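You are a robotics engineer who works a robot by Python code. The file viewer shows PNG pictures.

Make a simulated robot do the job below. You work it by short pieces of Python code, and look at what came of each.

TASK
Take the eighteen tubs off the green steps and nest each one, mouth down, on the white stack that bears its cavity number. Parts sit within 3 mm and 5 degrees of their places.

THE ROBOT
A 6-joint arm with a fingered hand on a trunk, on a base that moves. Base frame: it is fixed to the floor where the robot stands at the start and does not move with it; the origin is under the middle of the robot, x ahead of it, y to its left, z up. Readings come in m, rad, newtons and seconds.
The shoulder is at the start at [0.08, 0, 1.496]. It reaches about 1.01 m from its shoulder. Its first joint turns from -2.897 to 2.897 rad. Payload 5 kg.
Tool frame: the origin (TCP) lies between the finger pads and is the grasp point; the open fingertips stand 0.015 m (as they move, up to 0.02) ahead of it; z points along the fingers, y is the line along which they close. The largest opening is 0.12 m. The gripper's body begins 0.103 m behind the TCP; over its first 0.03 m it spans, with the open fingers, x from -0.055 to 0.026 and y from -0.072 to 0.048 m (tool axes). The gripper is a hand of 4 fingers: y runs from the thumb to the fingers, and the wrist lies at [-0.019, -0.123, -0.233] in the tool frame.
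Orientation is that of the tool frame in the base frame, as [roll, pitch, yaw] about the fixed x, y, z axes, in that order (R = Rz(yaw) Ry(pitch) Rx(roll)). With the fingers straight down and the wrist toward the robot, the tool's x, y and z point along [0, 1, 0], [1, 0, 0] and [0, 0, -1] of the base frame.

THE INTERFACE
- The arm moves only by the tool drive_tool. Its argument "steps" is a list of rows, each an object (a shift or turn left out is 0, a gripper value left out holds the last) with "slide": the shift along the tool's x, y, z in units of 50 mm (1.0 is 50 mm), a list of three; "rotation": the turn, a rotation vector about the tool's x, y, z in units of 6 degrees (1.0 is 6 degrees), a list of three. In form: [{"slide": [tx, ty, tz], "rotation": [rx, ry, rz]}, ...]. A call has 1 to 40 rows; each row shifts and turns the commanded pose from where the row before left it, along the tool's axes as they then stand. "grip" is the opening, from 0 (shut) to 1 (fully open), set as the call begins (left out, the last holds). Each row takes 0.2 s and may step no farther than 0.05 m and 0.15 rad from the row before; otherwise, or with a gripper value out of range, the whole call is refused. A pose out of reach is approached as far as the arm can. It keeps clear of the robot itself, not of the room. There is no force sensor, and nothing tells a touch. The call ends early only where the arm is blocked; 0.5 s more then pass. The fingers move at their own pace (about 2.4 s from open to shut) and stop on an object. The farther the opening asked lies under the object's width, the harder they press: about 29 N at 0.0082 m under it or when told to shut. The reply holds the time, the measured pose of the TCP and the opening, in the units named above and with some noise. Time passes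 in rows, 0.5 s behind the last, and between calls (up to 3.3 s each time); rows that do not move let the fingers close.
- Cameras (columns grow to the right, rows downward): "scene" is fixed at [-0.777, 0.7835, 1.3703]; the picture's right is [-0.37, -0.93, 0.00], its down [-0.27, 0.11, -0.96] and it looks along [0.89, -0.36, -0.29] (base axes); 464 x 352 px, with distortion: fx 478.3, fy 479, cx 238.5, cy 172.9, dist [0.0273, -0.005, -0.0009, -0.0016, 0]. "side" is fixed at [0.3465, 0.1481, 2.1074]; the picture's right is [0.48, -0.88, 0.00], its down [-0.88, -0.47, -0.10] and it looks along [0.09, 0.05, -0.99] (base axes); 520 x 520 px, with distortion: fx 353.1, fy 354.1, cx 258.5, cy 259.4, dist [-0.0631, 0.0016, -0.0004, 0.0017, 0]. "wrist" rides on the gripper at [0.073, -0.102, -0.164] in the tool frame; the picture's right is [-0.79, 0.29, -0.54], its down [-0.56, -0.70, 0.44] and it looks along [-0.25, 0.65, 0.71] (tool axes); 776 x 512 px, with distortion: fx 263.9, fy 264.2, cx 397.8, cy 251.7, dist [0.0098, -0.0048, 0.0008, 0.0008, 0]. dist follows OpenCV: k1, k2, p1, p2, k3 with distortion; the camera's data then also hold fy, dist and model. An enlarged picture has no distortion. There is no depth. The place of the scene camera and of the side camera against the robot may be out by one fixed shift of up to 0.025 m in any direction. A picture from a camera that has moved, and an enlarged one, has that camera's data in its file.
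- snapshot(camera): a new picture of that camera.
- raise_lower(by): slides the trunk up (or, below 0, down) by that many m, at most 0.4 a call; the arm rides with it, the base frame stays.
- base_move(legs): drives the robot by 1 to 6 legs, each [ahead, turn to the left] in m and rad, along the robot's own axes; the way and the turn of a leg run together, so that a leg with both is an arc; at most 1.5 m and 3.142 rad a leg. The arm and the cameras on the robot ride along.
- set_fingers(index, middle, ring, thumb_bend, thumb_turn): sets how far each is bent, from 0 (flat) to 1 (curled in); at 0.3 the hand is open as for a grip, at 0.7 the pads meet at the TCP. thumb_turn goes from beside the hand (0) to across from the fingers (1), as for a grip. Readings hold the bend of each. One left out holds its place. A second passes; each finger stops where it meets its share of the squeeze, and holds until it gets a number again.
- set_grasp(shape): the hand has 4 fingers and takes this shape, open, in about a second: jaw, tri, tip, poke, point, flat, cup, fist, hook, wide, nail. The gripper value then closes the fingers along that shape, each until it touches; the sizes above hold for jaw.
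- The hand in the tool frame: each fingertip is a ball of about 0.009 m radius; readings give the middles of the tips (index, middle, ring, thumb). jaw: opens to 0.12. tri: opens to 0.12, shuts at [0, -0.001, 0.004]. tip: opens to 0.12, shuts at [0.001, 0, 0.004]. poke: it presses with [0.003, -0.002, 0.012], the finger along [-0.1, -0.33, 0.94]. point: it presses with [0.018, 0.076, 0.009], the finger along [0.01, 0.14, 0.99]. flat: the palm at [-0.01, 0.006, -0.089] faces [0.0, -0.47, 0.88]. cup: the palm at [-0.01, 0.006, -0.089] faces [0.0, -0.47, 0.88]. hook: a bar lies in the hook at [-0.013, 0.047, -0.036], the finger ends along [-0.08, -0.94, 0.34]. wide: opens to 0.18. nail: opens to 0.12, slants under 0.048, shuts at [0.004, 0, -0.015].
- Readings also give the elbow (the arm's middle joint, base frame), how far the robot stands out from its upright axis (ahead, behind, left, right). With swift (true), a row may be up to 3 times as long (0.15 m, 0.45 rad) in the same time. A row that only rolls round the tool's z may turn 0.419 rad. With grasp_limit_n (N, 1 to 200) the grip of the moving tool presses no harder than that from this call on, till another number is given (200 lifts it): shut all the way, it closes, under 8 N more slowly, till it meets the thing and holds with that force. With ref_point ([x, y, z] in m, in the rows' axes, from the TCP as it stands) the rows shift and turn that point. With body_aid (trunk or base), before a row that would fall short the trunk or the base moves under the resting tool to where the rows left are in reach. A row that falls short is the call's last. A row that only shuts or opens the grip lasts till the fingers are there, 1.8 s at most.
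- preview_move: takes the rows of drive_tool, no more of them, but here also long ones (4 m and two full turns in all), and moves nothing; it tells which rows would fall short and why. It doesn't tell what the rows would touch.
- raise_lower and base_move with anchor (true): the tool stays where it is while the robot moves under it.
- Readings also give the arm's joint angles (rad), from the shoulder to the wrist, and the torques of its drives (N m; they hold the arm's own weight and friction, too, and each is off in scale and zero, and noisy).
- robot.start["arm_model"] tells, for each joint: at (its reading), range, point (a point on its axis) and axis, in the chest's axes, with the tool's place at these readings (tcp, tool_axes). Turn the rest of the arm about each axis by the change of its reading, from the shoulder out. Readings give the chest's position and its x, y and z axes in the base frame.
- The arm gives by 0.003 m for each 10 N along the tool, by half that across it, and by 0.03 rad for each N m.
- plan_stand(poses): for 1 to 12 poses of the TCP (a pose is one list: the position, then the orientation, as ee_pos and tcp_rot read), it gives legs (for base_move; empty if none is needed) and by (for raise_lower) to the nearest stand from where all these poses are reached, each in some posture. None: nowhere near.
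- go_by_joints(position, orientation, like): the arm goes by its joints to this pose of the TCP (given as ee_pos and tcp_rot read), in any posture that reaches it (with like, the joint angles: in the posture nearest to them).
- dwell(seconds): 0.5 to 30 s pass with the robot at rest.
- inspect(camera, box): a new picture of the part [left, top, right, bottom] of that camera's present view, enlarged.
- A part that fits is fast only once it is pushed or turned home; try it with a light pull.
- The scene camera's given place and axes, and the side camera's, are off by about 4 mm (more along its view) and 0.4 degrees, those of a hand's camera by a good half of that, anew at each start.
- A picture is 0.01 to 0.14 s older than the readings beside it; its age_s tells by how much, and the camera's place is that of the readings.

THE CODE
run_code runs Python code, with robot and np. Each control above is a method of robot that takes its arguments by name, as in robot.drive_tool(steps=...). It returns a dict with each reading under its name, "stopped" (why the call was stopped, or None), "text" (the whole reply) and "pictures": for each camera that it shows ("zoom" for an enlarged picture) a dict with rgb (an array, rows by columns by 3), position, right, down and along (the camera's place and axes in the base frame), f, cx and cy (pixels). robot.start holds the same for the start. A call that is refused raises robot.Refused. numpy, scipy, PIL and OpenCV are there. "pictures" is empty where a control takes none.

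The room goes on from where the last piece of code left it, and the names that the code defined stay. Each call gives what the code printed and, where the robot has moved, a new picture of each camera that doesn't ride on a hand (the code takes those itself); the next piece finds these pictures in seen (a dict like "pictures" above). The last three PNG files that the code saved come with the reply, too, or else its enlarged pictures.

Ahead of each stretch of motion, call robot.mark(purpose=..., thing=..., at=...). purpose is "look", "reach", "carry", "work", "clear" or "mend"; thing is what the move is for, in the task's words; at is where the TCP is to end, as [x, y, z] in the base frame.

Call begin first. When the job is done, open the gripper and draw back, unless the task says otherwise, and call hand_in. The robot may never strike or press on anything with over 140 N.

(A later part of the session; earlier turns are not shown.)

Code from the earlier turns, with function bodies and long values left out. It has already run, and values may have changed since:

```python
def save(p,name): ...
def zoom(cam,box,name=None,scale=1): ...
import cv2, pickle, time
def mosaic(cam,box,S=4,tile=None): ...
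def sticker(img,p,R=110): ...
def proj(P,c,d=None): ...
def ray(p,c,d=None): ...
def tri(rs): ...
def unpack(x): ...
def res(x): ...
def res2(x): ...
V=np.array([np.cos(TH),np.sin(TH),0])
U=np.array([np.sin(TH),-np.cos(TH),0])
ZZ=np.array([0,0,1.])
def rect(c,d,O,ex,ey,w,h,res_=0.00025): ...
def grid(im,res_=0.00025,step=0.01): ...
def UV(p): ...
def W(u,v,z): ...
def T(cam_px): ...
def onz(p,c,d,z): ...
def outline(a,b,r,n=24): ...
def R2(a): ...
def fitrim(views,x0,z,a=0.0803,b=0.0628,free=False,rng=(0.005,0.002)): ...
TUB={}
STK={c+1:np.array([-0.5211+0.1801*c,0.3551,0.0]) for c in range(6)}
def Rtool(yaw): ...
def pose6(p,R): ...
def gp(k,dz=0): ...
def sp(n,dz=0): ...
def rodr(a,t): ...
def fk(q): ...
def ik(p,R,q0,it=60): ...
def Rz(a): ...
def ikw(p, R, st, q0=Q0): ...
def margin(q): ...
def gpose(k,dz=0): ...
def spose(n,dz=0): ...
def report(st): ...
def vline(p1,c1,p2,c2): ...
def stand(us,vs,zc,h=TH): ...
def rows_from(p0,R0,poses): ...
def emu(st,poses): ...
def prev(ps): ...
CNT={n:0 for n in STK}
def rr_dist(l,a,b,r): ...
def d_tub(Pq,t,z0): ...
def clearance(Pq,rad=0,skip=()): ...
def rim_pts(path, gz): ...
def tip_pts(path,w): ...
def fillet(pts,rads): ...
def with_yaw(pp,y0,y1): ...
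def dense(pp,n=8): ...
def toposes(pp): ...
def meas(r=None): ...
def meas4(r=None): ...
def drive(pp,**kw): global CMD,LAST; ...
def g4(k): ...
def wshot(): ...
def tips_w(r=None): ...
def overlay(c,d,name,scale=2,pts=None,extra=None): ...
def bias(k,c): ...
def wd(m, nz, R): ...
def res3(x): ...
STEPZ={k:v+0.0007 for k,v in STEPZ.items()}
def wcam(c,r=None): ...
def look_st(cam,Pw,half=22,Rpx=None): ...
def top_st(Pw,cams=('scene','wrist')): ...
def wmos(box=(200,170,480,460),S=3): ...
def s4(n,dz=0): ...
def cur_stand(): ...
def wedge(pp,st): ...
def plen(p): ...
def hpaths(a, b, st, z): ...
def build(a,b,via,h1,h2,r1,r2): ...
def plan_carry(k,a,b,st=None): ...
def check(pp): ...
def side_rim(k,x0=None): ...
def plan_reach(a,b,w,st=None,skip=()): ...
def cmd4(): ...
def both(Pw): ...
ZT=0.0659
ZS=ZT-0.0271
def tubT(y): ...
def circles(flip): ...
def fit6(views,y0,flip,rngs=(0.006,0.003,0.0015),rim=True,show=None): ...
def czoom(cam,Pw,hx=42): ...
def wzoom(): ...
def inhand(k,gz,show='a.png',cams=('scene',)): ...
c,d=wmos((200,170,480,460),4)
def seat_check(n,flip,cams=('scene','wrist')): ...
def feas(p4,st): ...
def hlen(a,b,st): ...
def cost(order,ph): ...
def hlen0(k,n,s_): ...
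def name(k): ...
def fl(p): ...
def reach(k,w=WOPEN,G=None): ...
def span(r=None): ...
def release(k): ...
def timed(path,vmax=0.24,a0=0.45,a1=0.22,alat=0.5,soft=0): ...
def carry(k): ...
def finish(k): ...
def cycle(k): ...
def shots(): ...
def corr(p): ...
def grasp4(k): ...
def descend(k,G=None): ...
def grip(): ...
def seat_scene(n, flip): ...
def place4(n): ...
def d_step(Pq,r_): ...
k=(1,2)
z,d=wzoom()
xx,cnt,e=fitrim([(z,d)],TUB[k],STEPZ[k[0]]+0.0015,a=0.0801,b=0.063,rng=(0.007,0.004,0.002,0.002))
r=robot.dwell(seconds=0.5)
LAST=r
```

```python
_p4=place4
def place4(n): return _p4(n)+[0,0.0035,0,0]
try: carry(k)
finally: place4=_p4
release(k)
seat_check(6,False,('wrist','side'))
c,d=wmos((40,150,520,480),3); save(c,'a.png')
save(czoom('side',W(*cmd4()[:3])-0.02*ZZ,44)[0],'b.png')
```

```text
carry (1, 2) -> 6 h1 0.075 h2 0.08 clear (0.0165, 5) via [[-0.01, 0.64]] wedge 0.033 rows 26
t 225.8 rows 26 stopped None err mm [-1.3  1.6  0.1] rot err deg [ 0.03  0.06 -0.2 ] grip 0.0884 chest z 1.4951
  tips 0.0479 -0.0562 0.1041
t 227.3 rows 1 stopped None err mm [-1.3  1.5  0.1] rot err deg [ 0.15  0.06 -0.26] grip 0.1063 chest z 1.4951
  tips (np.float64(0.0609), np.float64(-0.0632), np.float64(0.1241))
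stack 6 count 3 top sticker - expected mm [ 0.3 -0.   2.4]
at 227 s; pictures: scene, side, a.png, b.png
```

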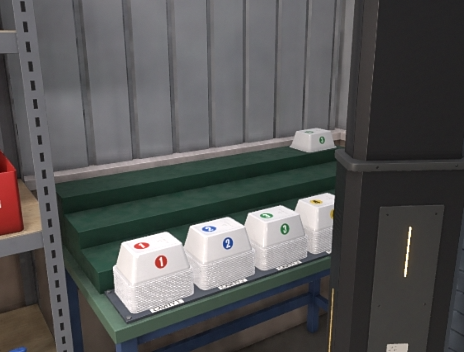

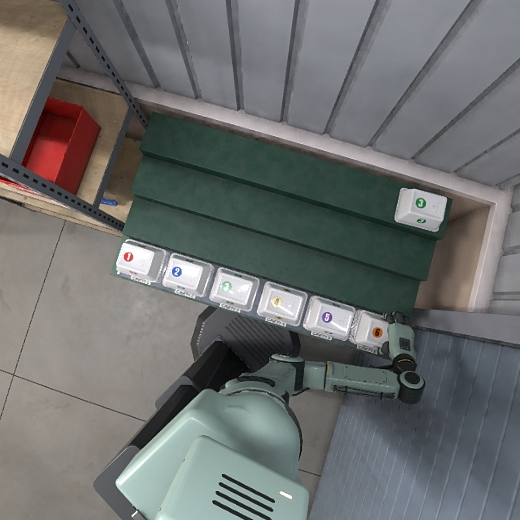

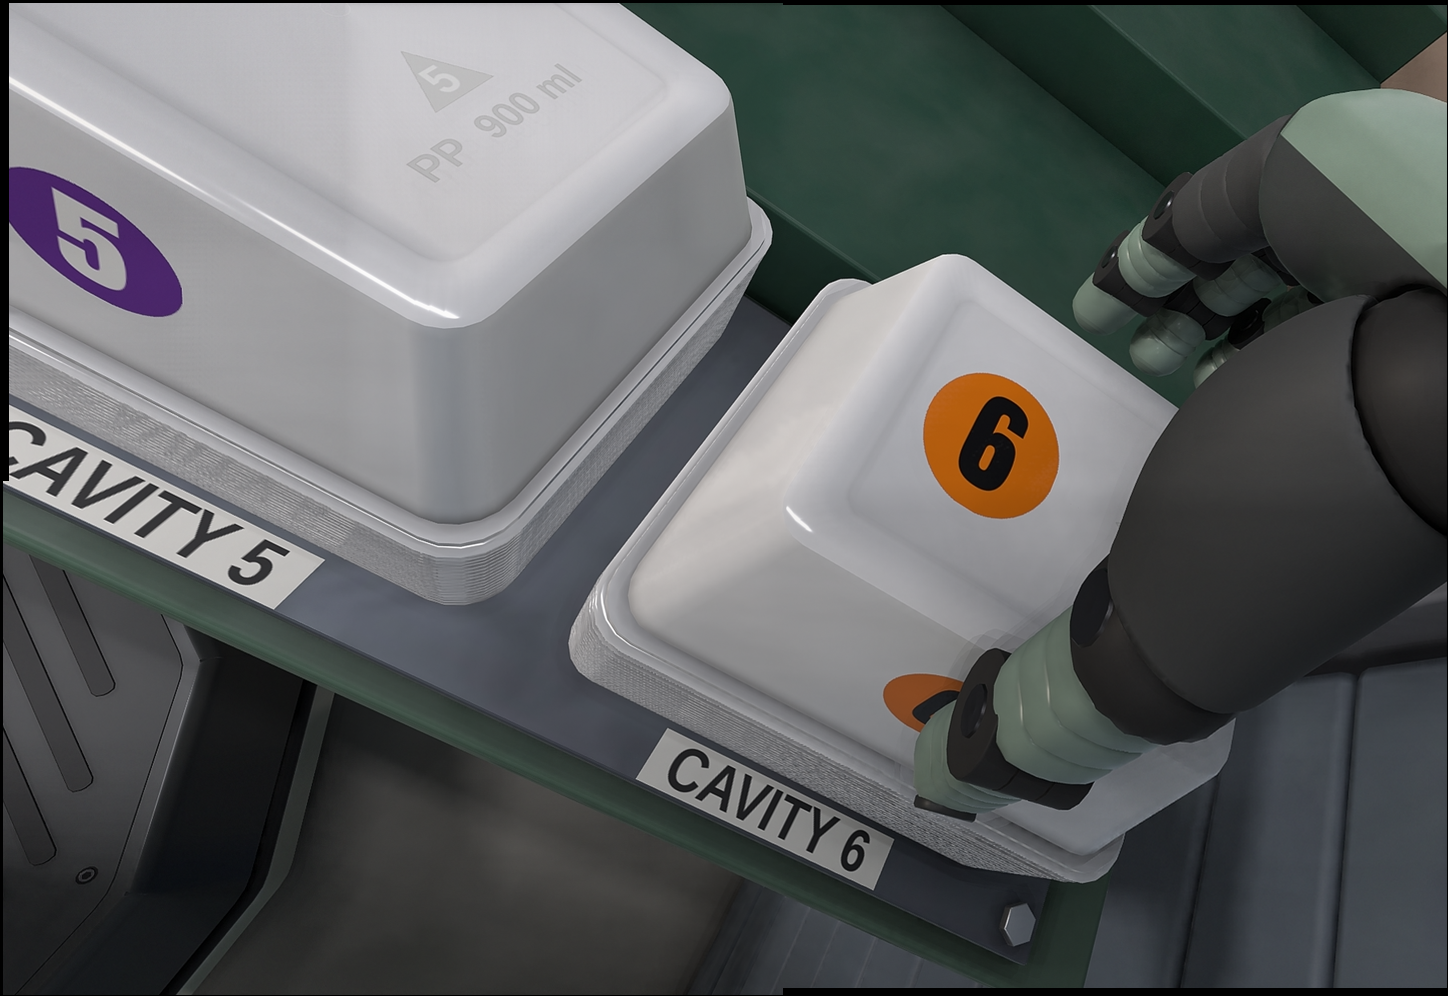

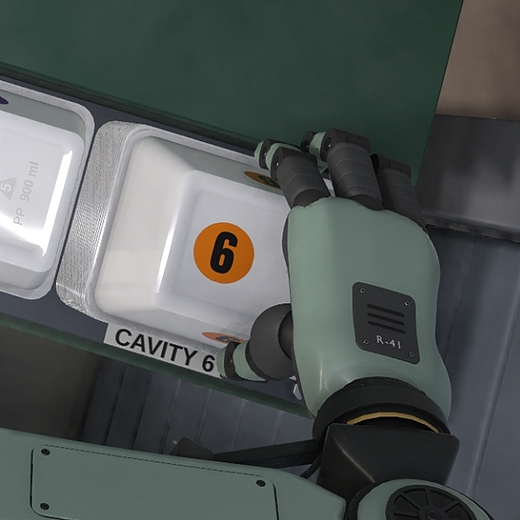

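```python
def seat_side(n,flip=False):
    t=STK[n]; Pw=W(t[0]+(0.025 if flip else -0.025),t[1],STEPZ[0]+0.004*CNT[n]+ZT)
    c,z,d,e=look_st('side',Pw); o=UV(onz(c,z,d,Pw[2])-Pw)*1000
    print('stack',n,'overhead offset mm',o[:2].round(2),np.round(np.array(e[1])*((Pw-z['position'])@z['along'])/z['f']*1000,1))
for n in (1,2,3,5,6): seat_side(n)
cw,dw=wmos((0,40,520,480),3)
def wst(Pw,kind,R_):
    q=proj(Pw,cw,dw); c,e,_=sticker(cw['rgb'],q,R_)
    t=np.linspace(0,2*np.pi,100)[:,None]
    C=Pw+(0.018*(np.cos(t)*U+np.sin(t)*V) if kind=='t' else 0.015*(np.cos(t)*U+np.sin(t)*(0.97*ZZ+0.243*V)))
    b=np.array(cv2.fitEllipse(proj(C,cw,dw).astype(np.float32))[0])-q
    return c-b
z3=STEPZ[0]+0.012
P5t=W(STK[5][0]-0.025,STK[5][1],z3+ZT); P5s=W(STK[5][0],STK[5][1]-0.0495,z3+ZS); P6t=W(STK[6][0]-0.025,STK[6][1],z3+ZT)
o5t,o5s,o6t=wst(P5t,'t',200),wst(P5s,'s',150),wst(P6t,'t',110)
for nm,o,P_ in (('5t',o5t,P5t),('5s',o5s,P5s),('6t',o6t,P6t)): print(nm,(UV(onz(o,cw,dw,P_[2])-P_)*1000).round(2))
zoom('wrist',[215,335,315,405],'a.png',1.5); zoom('wrist',[150,285,250,355],'b.png',1.5)
```

```text
stack 1 overhead offset mm [-0.07 -0.12] [34.2 35.5]
stack 2 overhead offset mm [-0.19 -0.25] [34.8 35.3]
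stack 3 overhead offset mm [0.18 0.2 ] [35.1 35.4]
stack 5 overhead offset mm [ 0.38 -0.17] [35.2 36.1]
stack 6 overhead offset mm [ 0.47 -0.13] [34.7 36.1]
5t [1.68 1.54 0.  ]
5s [1.64 1.2  0.  ]
6t [1.59 1.63 0.  ]
at 227 s; pictures: a.png, b.png
```

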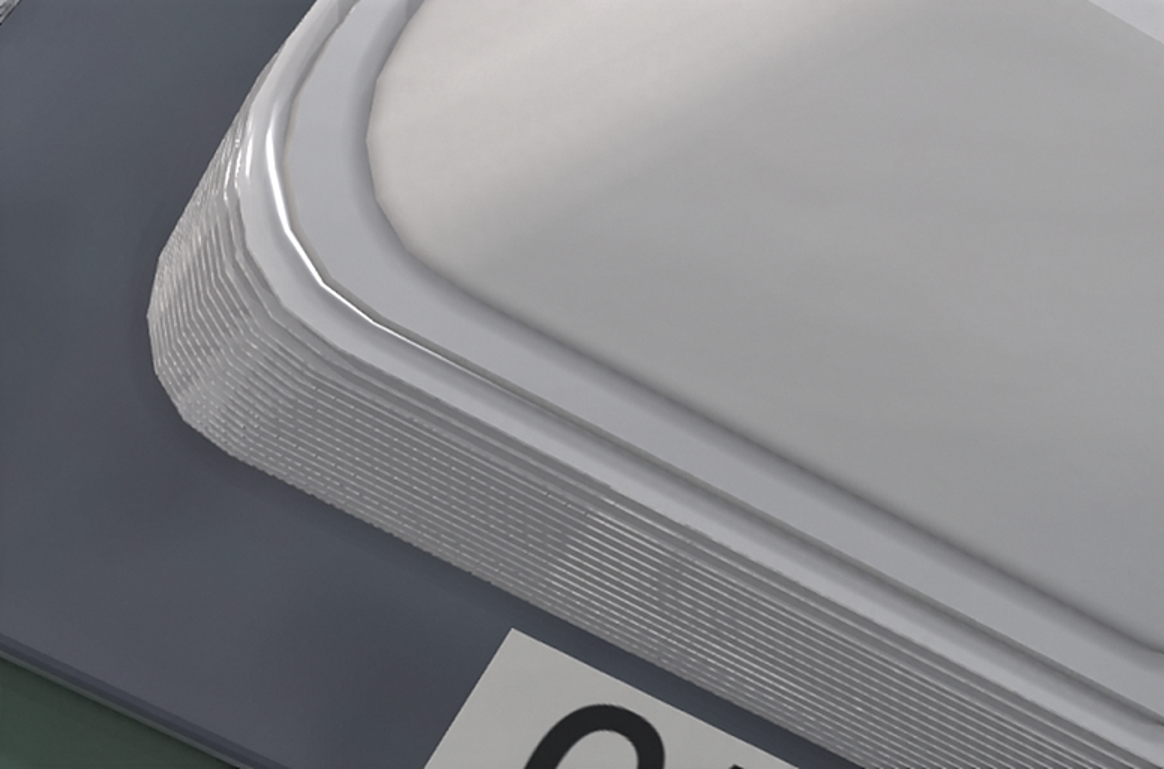

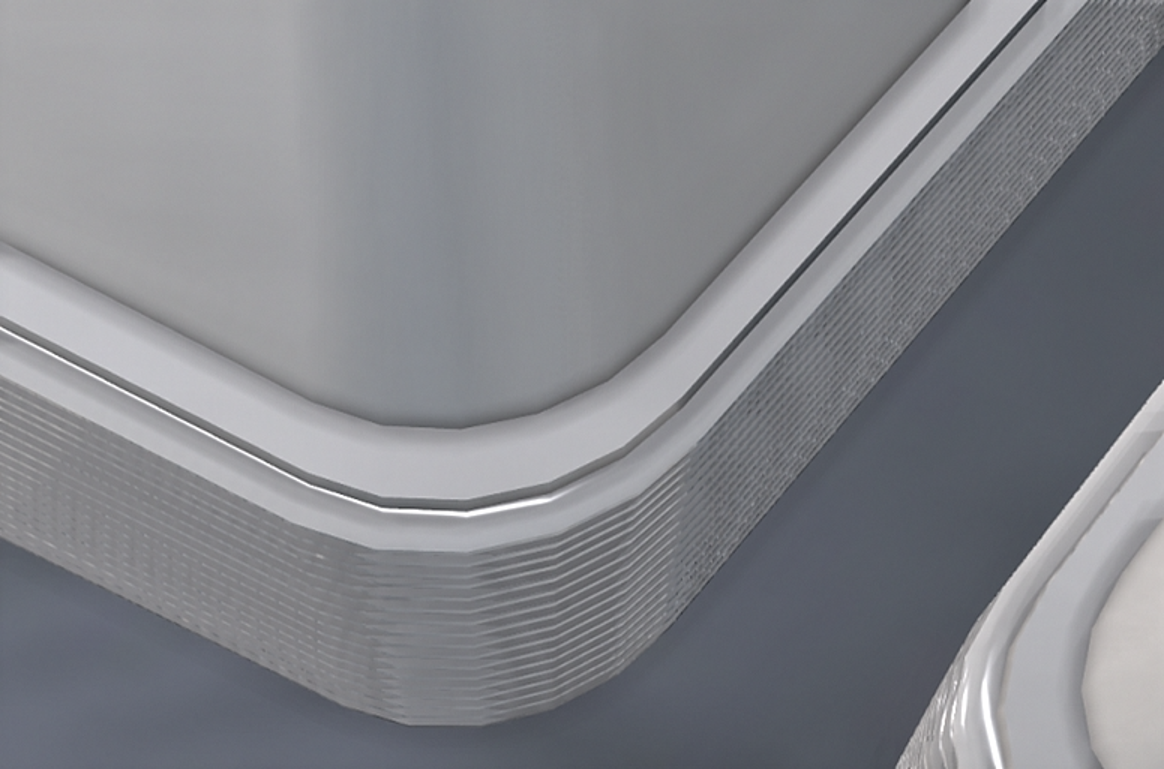

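```python
k=(3,5); print('=====',k); reach(k); grip()
if span()[2]>0.1100:
    LAST=robot.dwell(seconds=0.5); print(*span())
assert 0.098<span()[2]<0.1105
cy=(span()[0]+span()[1])/2; print('centre in hand',cy)
_p4=place4
def place4(n): return _p4(n)+[0,float(np.clip(-cy,0,0.004))*0.8,0,0]
try: carry(k)
finally: place4=_p4
release(k); seat_check(3,False); shots()
```

```text
===== (3, 5)
reach h1 0.045 h2 0.075 clear (0.0116, 6) (0.0162, (3, 5)) via [] wedge 0.196 rows 17
  at grasp: clearance (0.0035, (3, 5)) (0.035, 'step3')
t 231.0 rows 17 stopped None err mm [-0.8  0.2 -0.6] rot err deg [ 0.49 -0.06 -0.04] grip 0.1063 chest z 1.4951
t 232.6 rows 2 stopped None err mm [-0.8 -0.  -0.3] rot err deg [ 0.49 -0.06 -0.04] grip 0.0922 chest z 1.4951
  tips 0.0512 -0.0561 0.1072
centre in hand -0.0024499999999999973
carry (3, 5) -> 3 h1 0.035 h2 0.08 clear (0.0202, 3) via [[-0.22, 0.5]] wedge 0.035 rows 28
t 238.6 rows 28 stopped None err mm [-1.3  1.2 -0.4] rot err deg [ 0.15 -0.17 -0.2 ] grip 0.0846 chest z 1.4951
  tips 0.0495 -0.0541 0.1036
t 239.9 rows 1 stopped None err mm [-1.6  1.  -0.6] rot err deg [ 0.15 -0.06 -0.14] grip 0.1046 chest z 1.4951
  tips (np.float64(0.0602), np.float64(-0.062), np.float64(0.1222))
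stack 3 count 3 top sticker - expected mm [ 0.   0.3 -0.1]
at 240 s; pictures: scene, side, a.png, b.png
```

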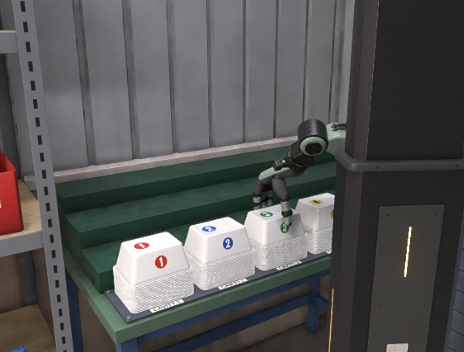

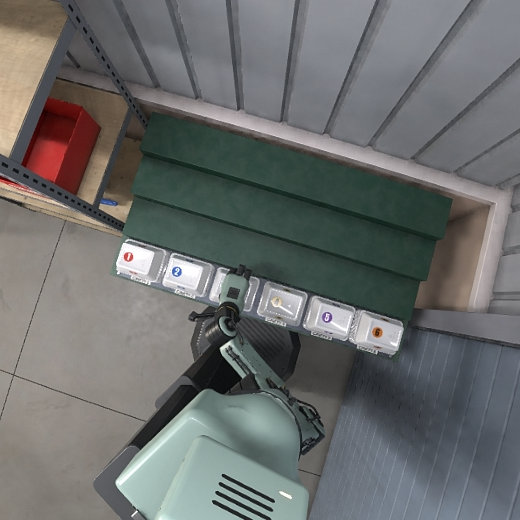

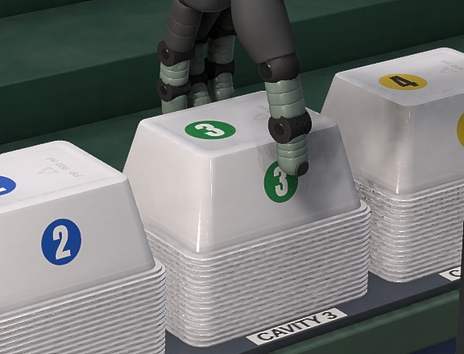

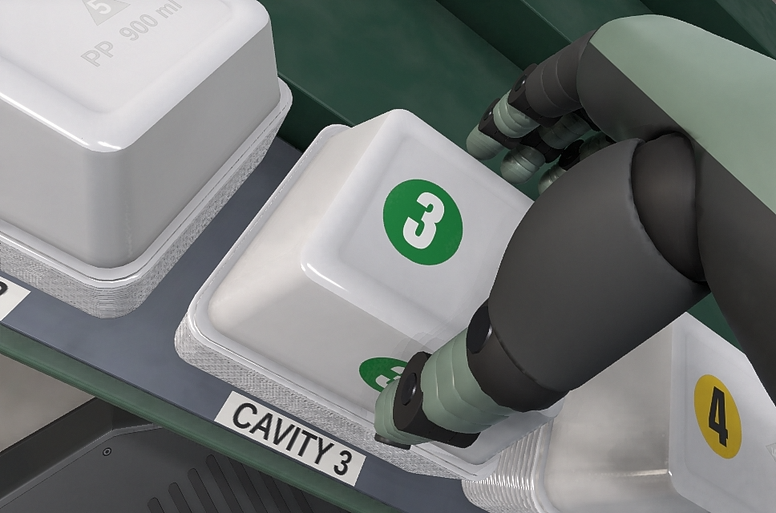

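```python
a=cmd4(); E=np.array([-0.25,0.58,1.08])
pp=with_yaw(timed(fillet([a[:3],np.r_[a[:2],0.975],E],[(0.04,0.06)])),a[3],a[3])
print(wedge(pp,cur_stand())); assert check(pp[1:])
robot.mark(purpose='clear',thing='the cavity 3 stack',at=fl(W(*E)))
r=drive(pp[1:],grip=1.0)
for n in (1,2,3,4): seat_scene(n,False)
for n in range(1,7):
    try: seat_side(n)
    except Exception as ex: print(n,'hidden')
save(mosaic('scene',[100,190,340,325],4),'a.png'); save(mosaic('side',[100,215,420,370],4),'b.png')
```

```text
0.04860025396850092
t 242.6 rows 12 stopped None err mm [-1.2  1.4 -0.3] rot err deg [ 0.26 -0.17 -0.14] grip 0.1156 chest z 1.4951
stack 1 count 3 scene offset right/up mm [0.1 0.1] size [14.7 36.3]
stack 2 count 3 scene offset right/up mm [-0.  -0.1] size [13.8 35.3]
stack 3 count 3 scene offset right/up mm [-0.3  0. ] size [12.5 35.3]
stack 4 count 3 scene offset right/up mm [0.3 0.1] size [11.6 35.8]
stack 1 overhead offset mm [-0.08 -0.06] [34.1 35.4]
stack 2 overhead offset mm [-0.2  -0.25] [34.8 35.2]
stack 3 overhead offset mm [12.19 11.58] [39.7 79.4]
stack 4 overhead offset mm [0.08 1.63] [31.6 35.8]
stack 5 overhead offset mm [ 0.4  -0.07] [35.3 36.2]
stack 6 overhead offset mm [ 0.52 -0.14] [34.6 36.2]
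at 243 s; pictures: scene, side, a.png, b.png
```

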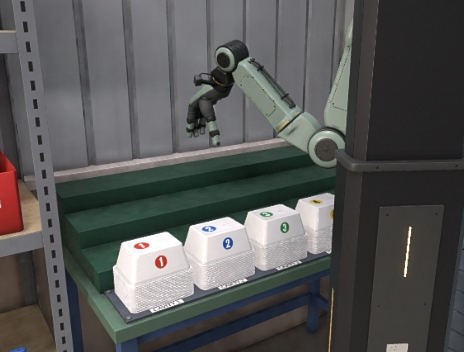

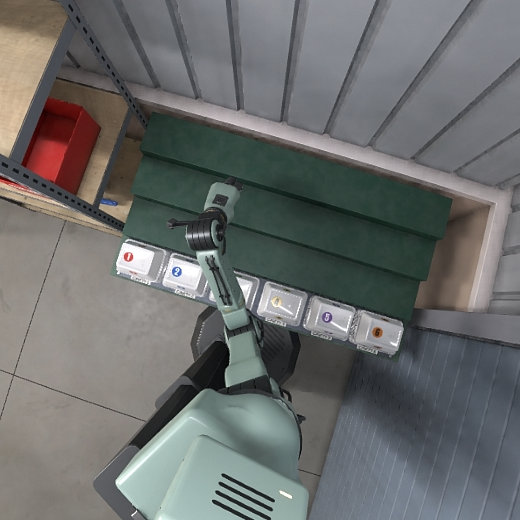

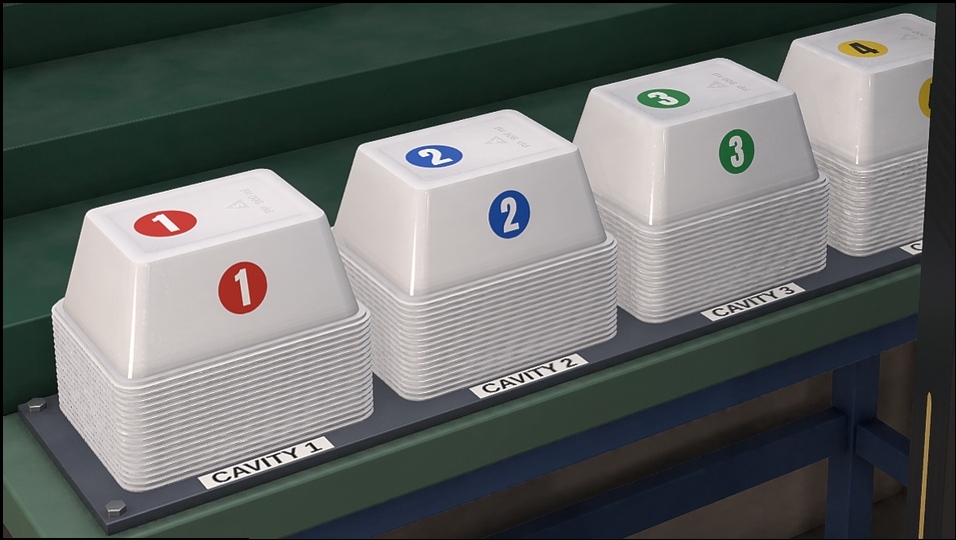

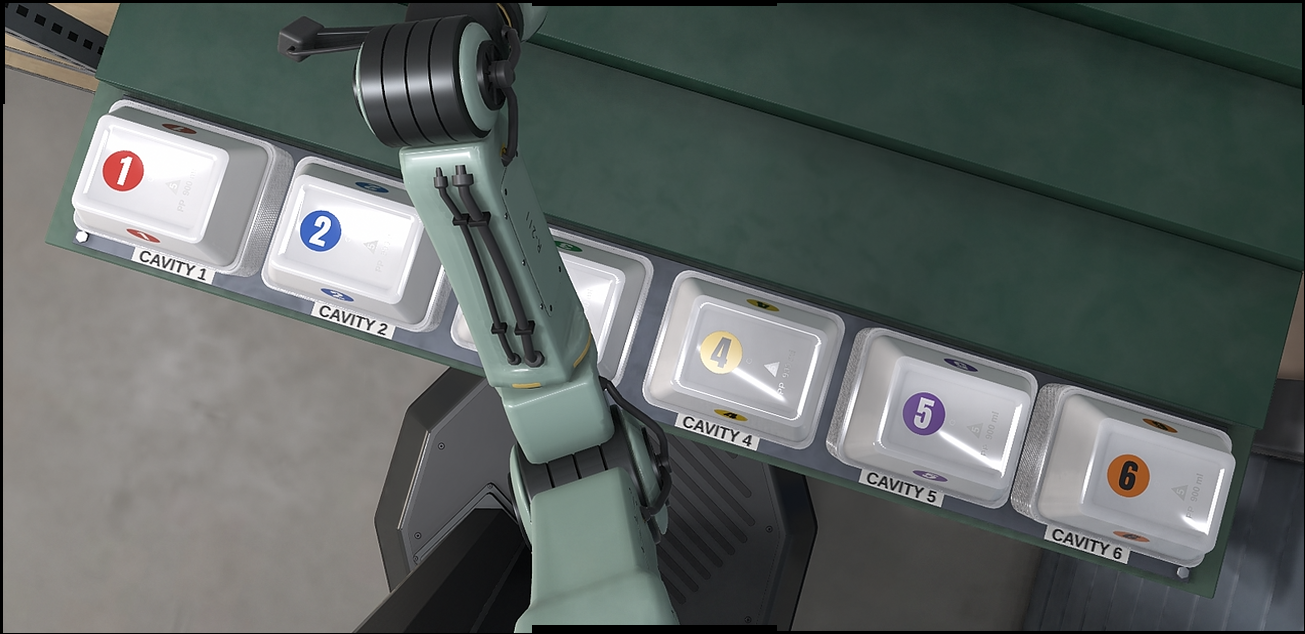

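Request:
hand_in()

```text
Handed in.
```

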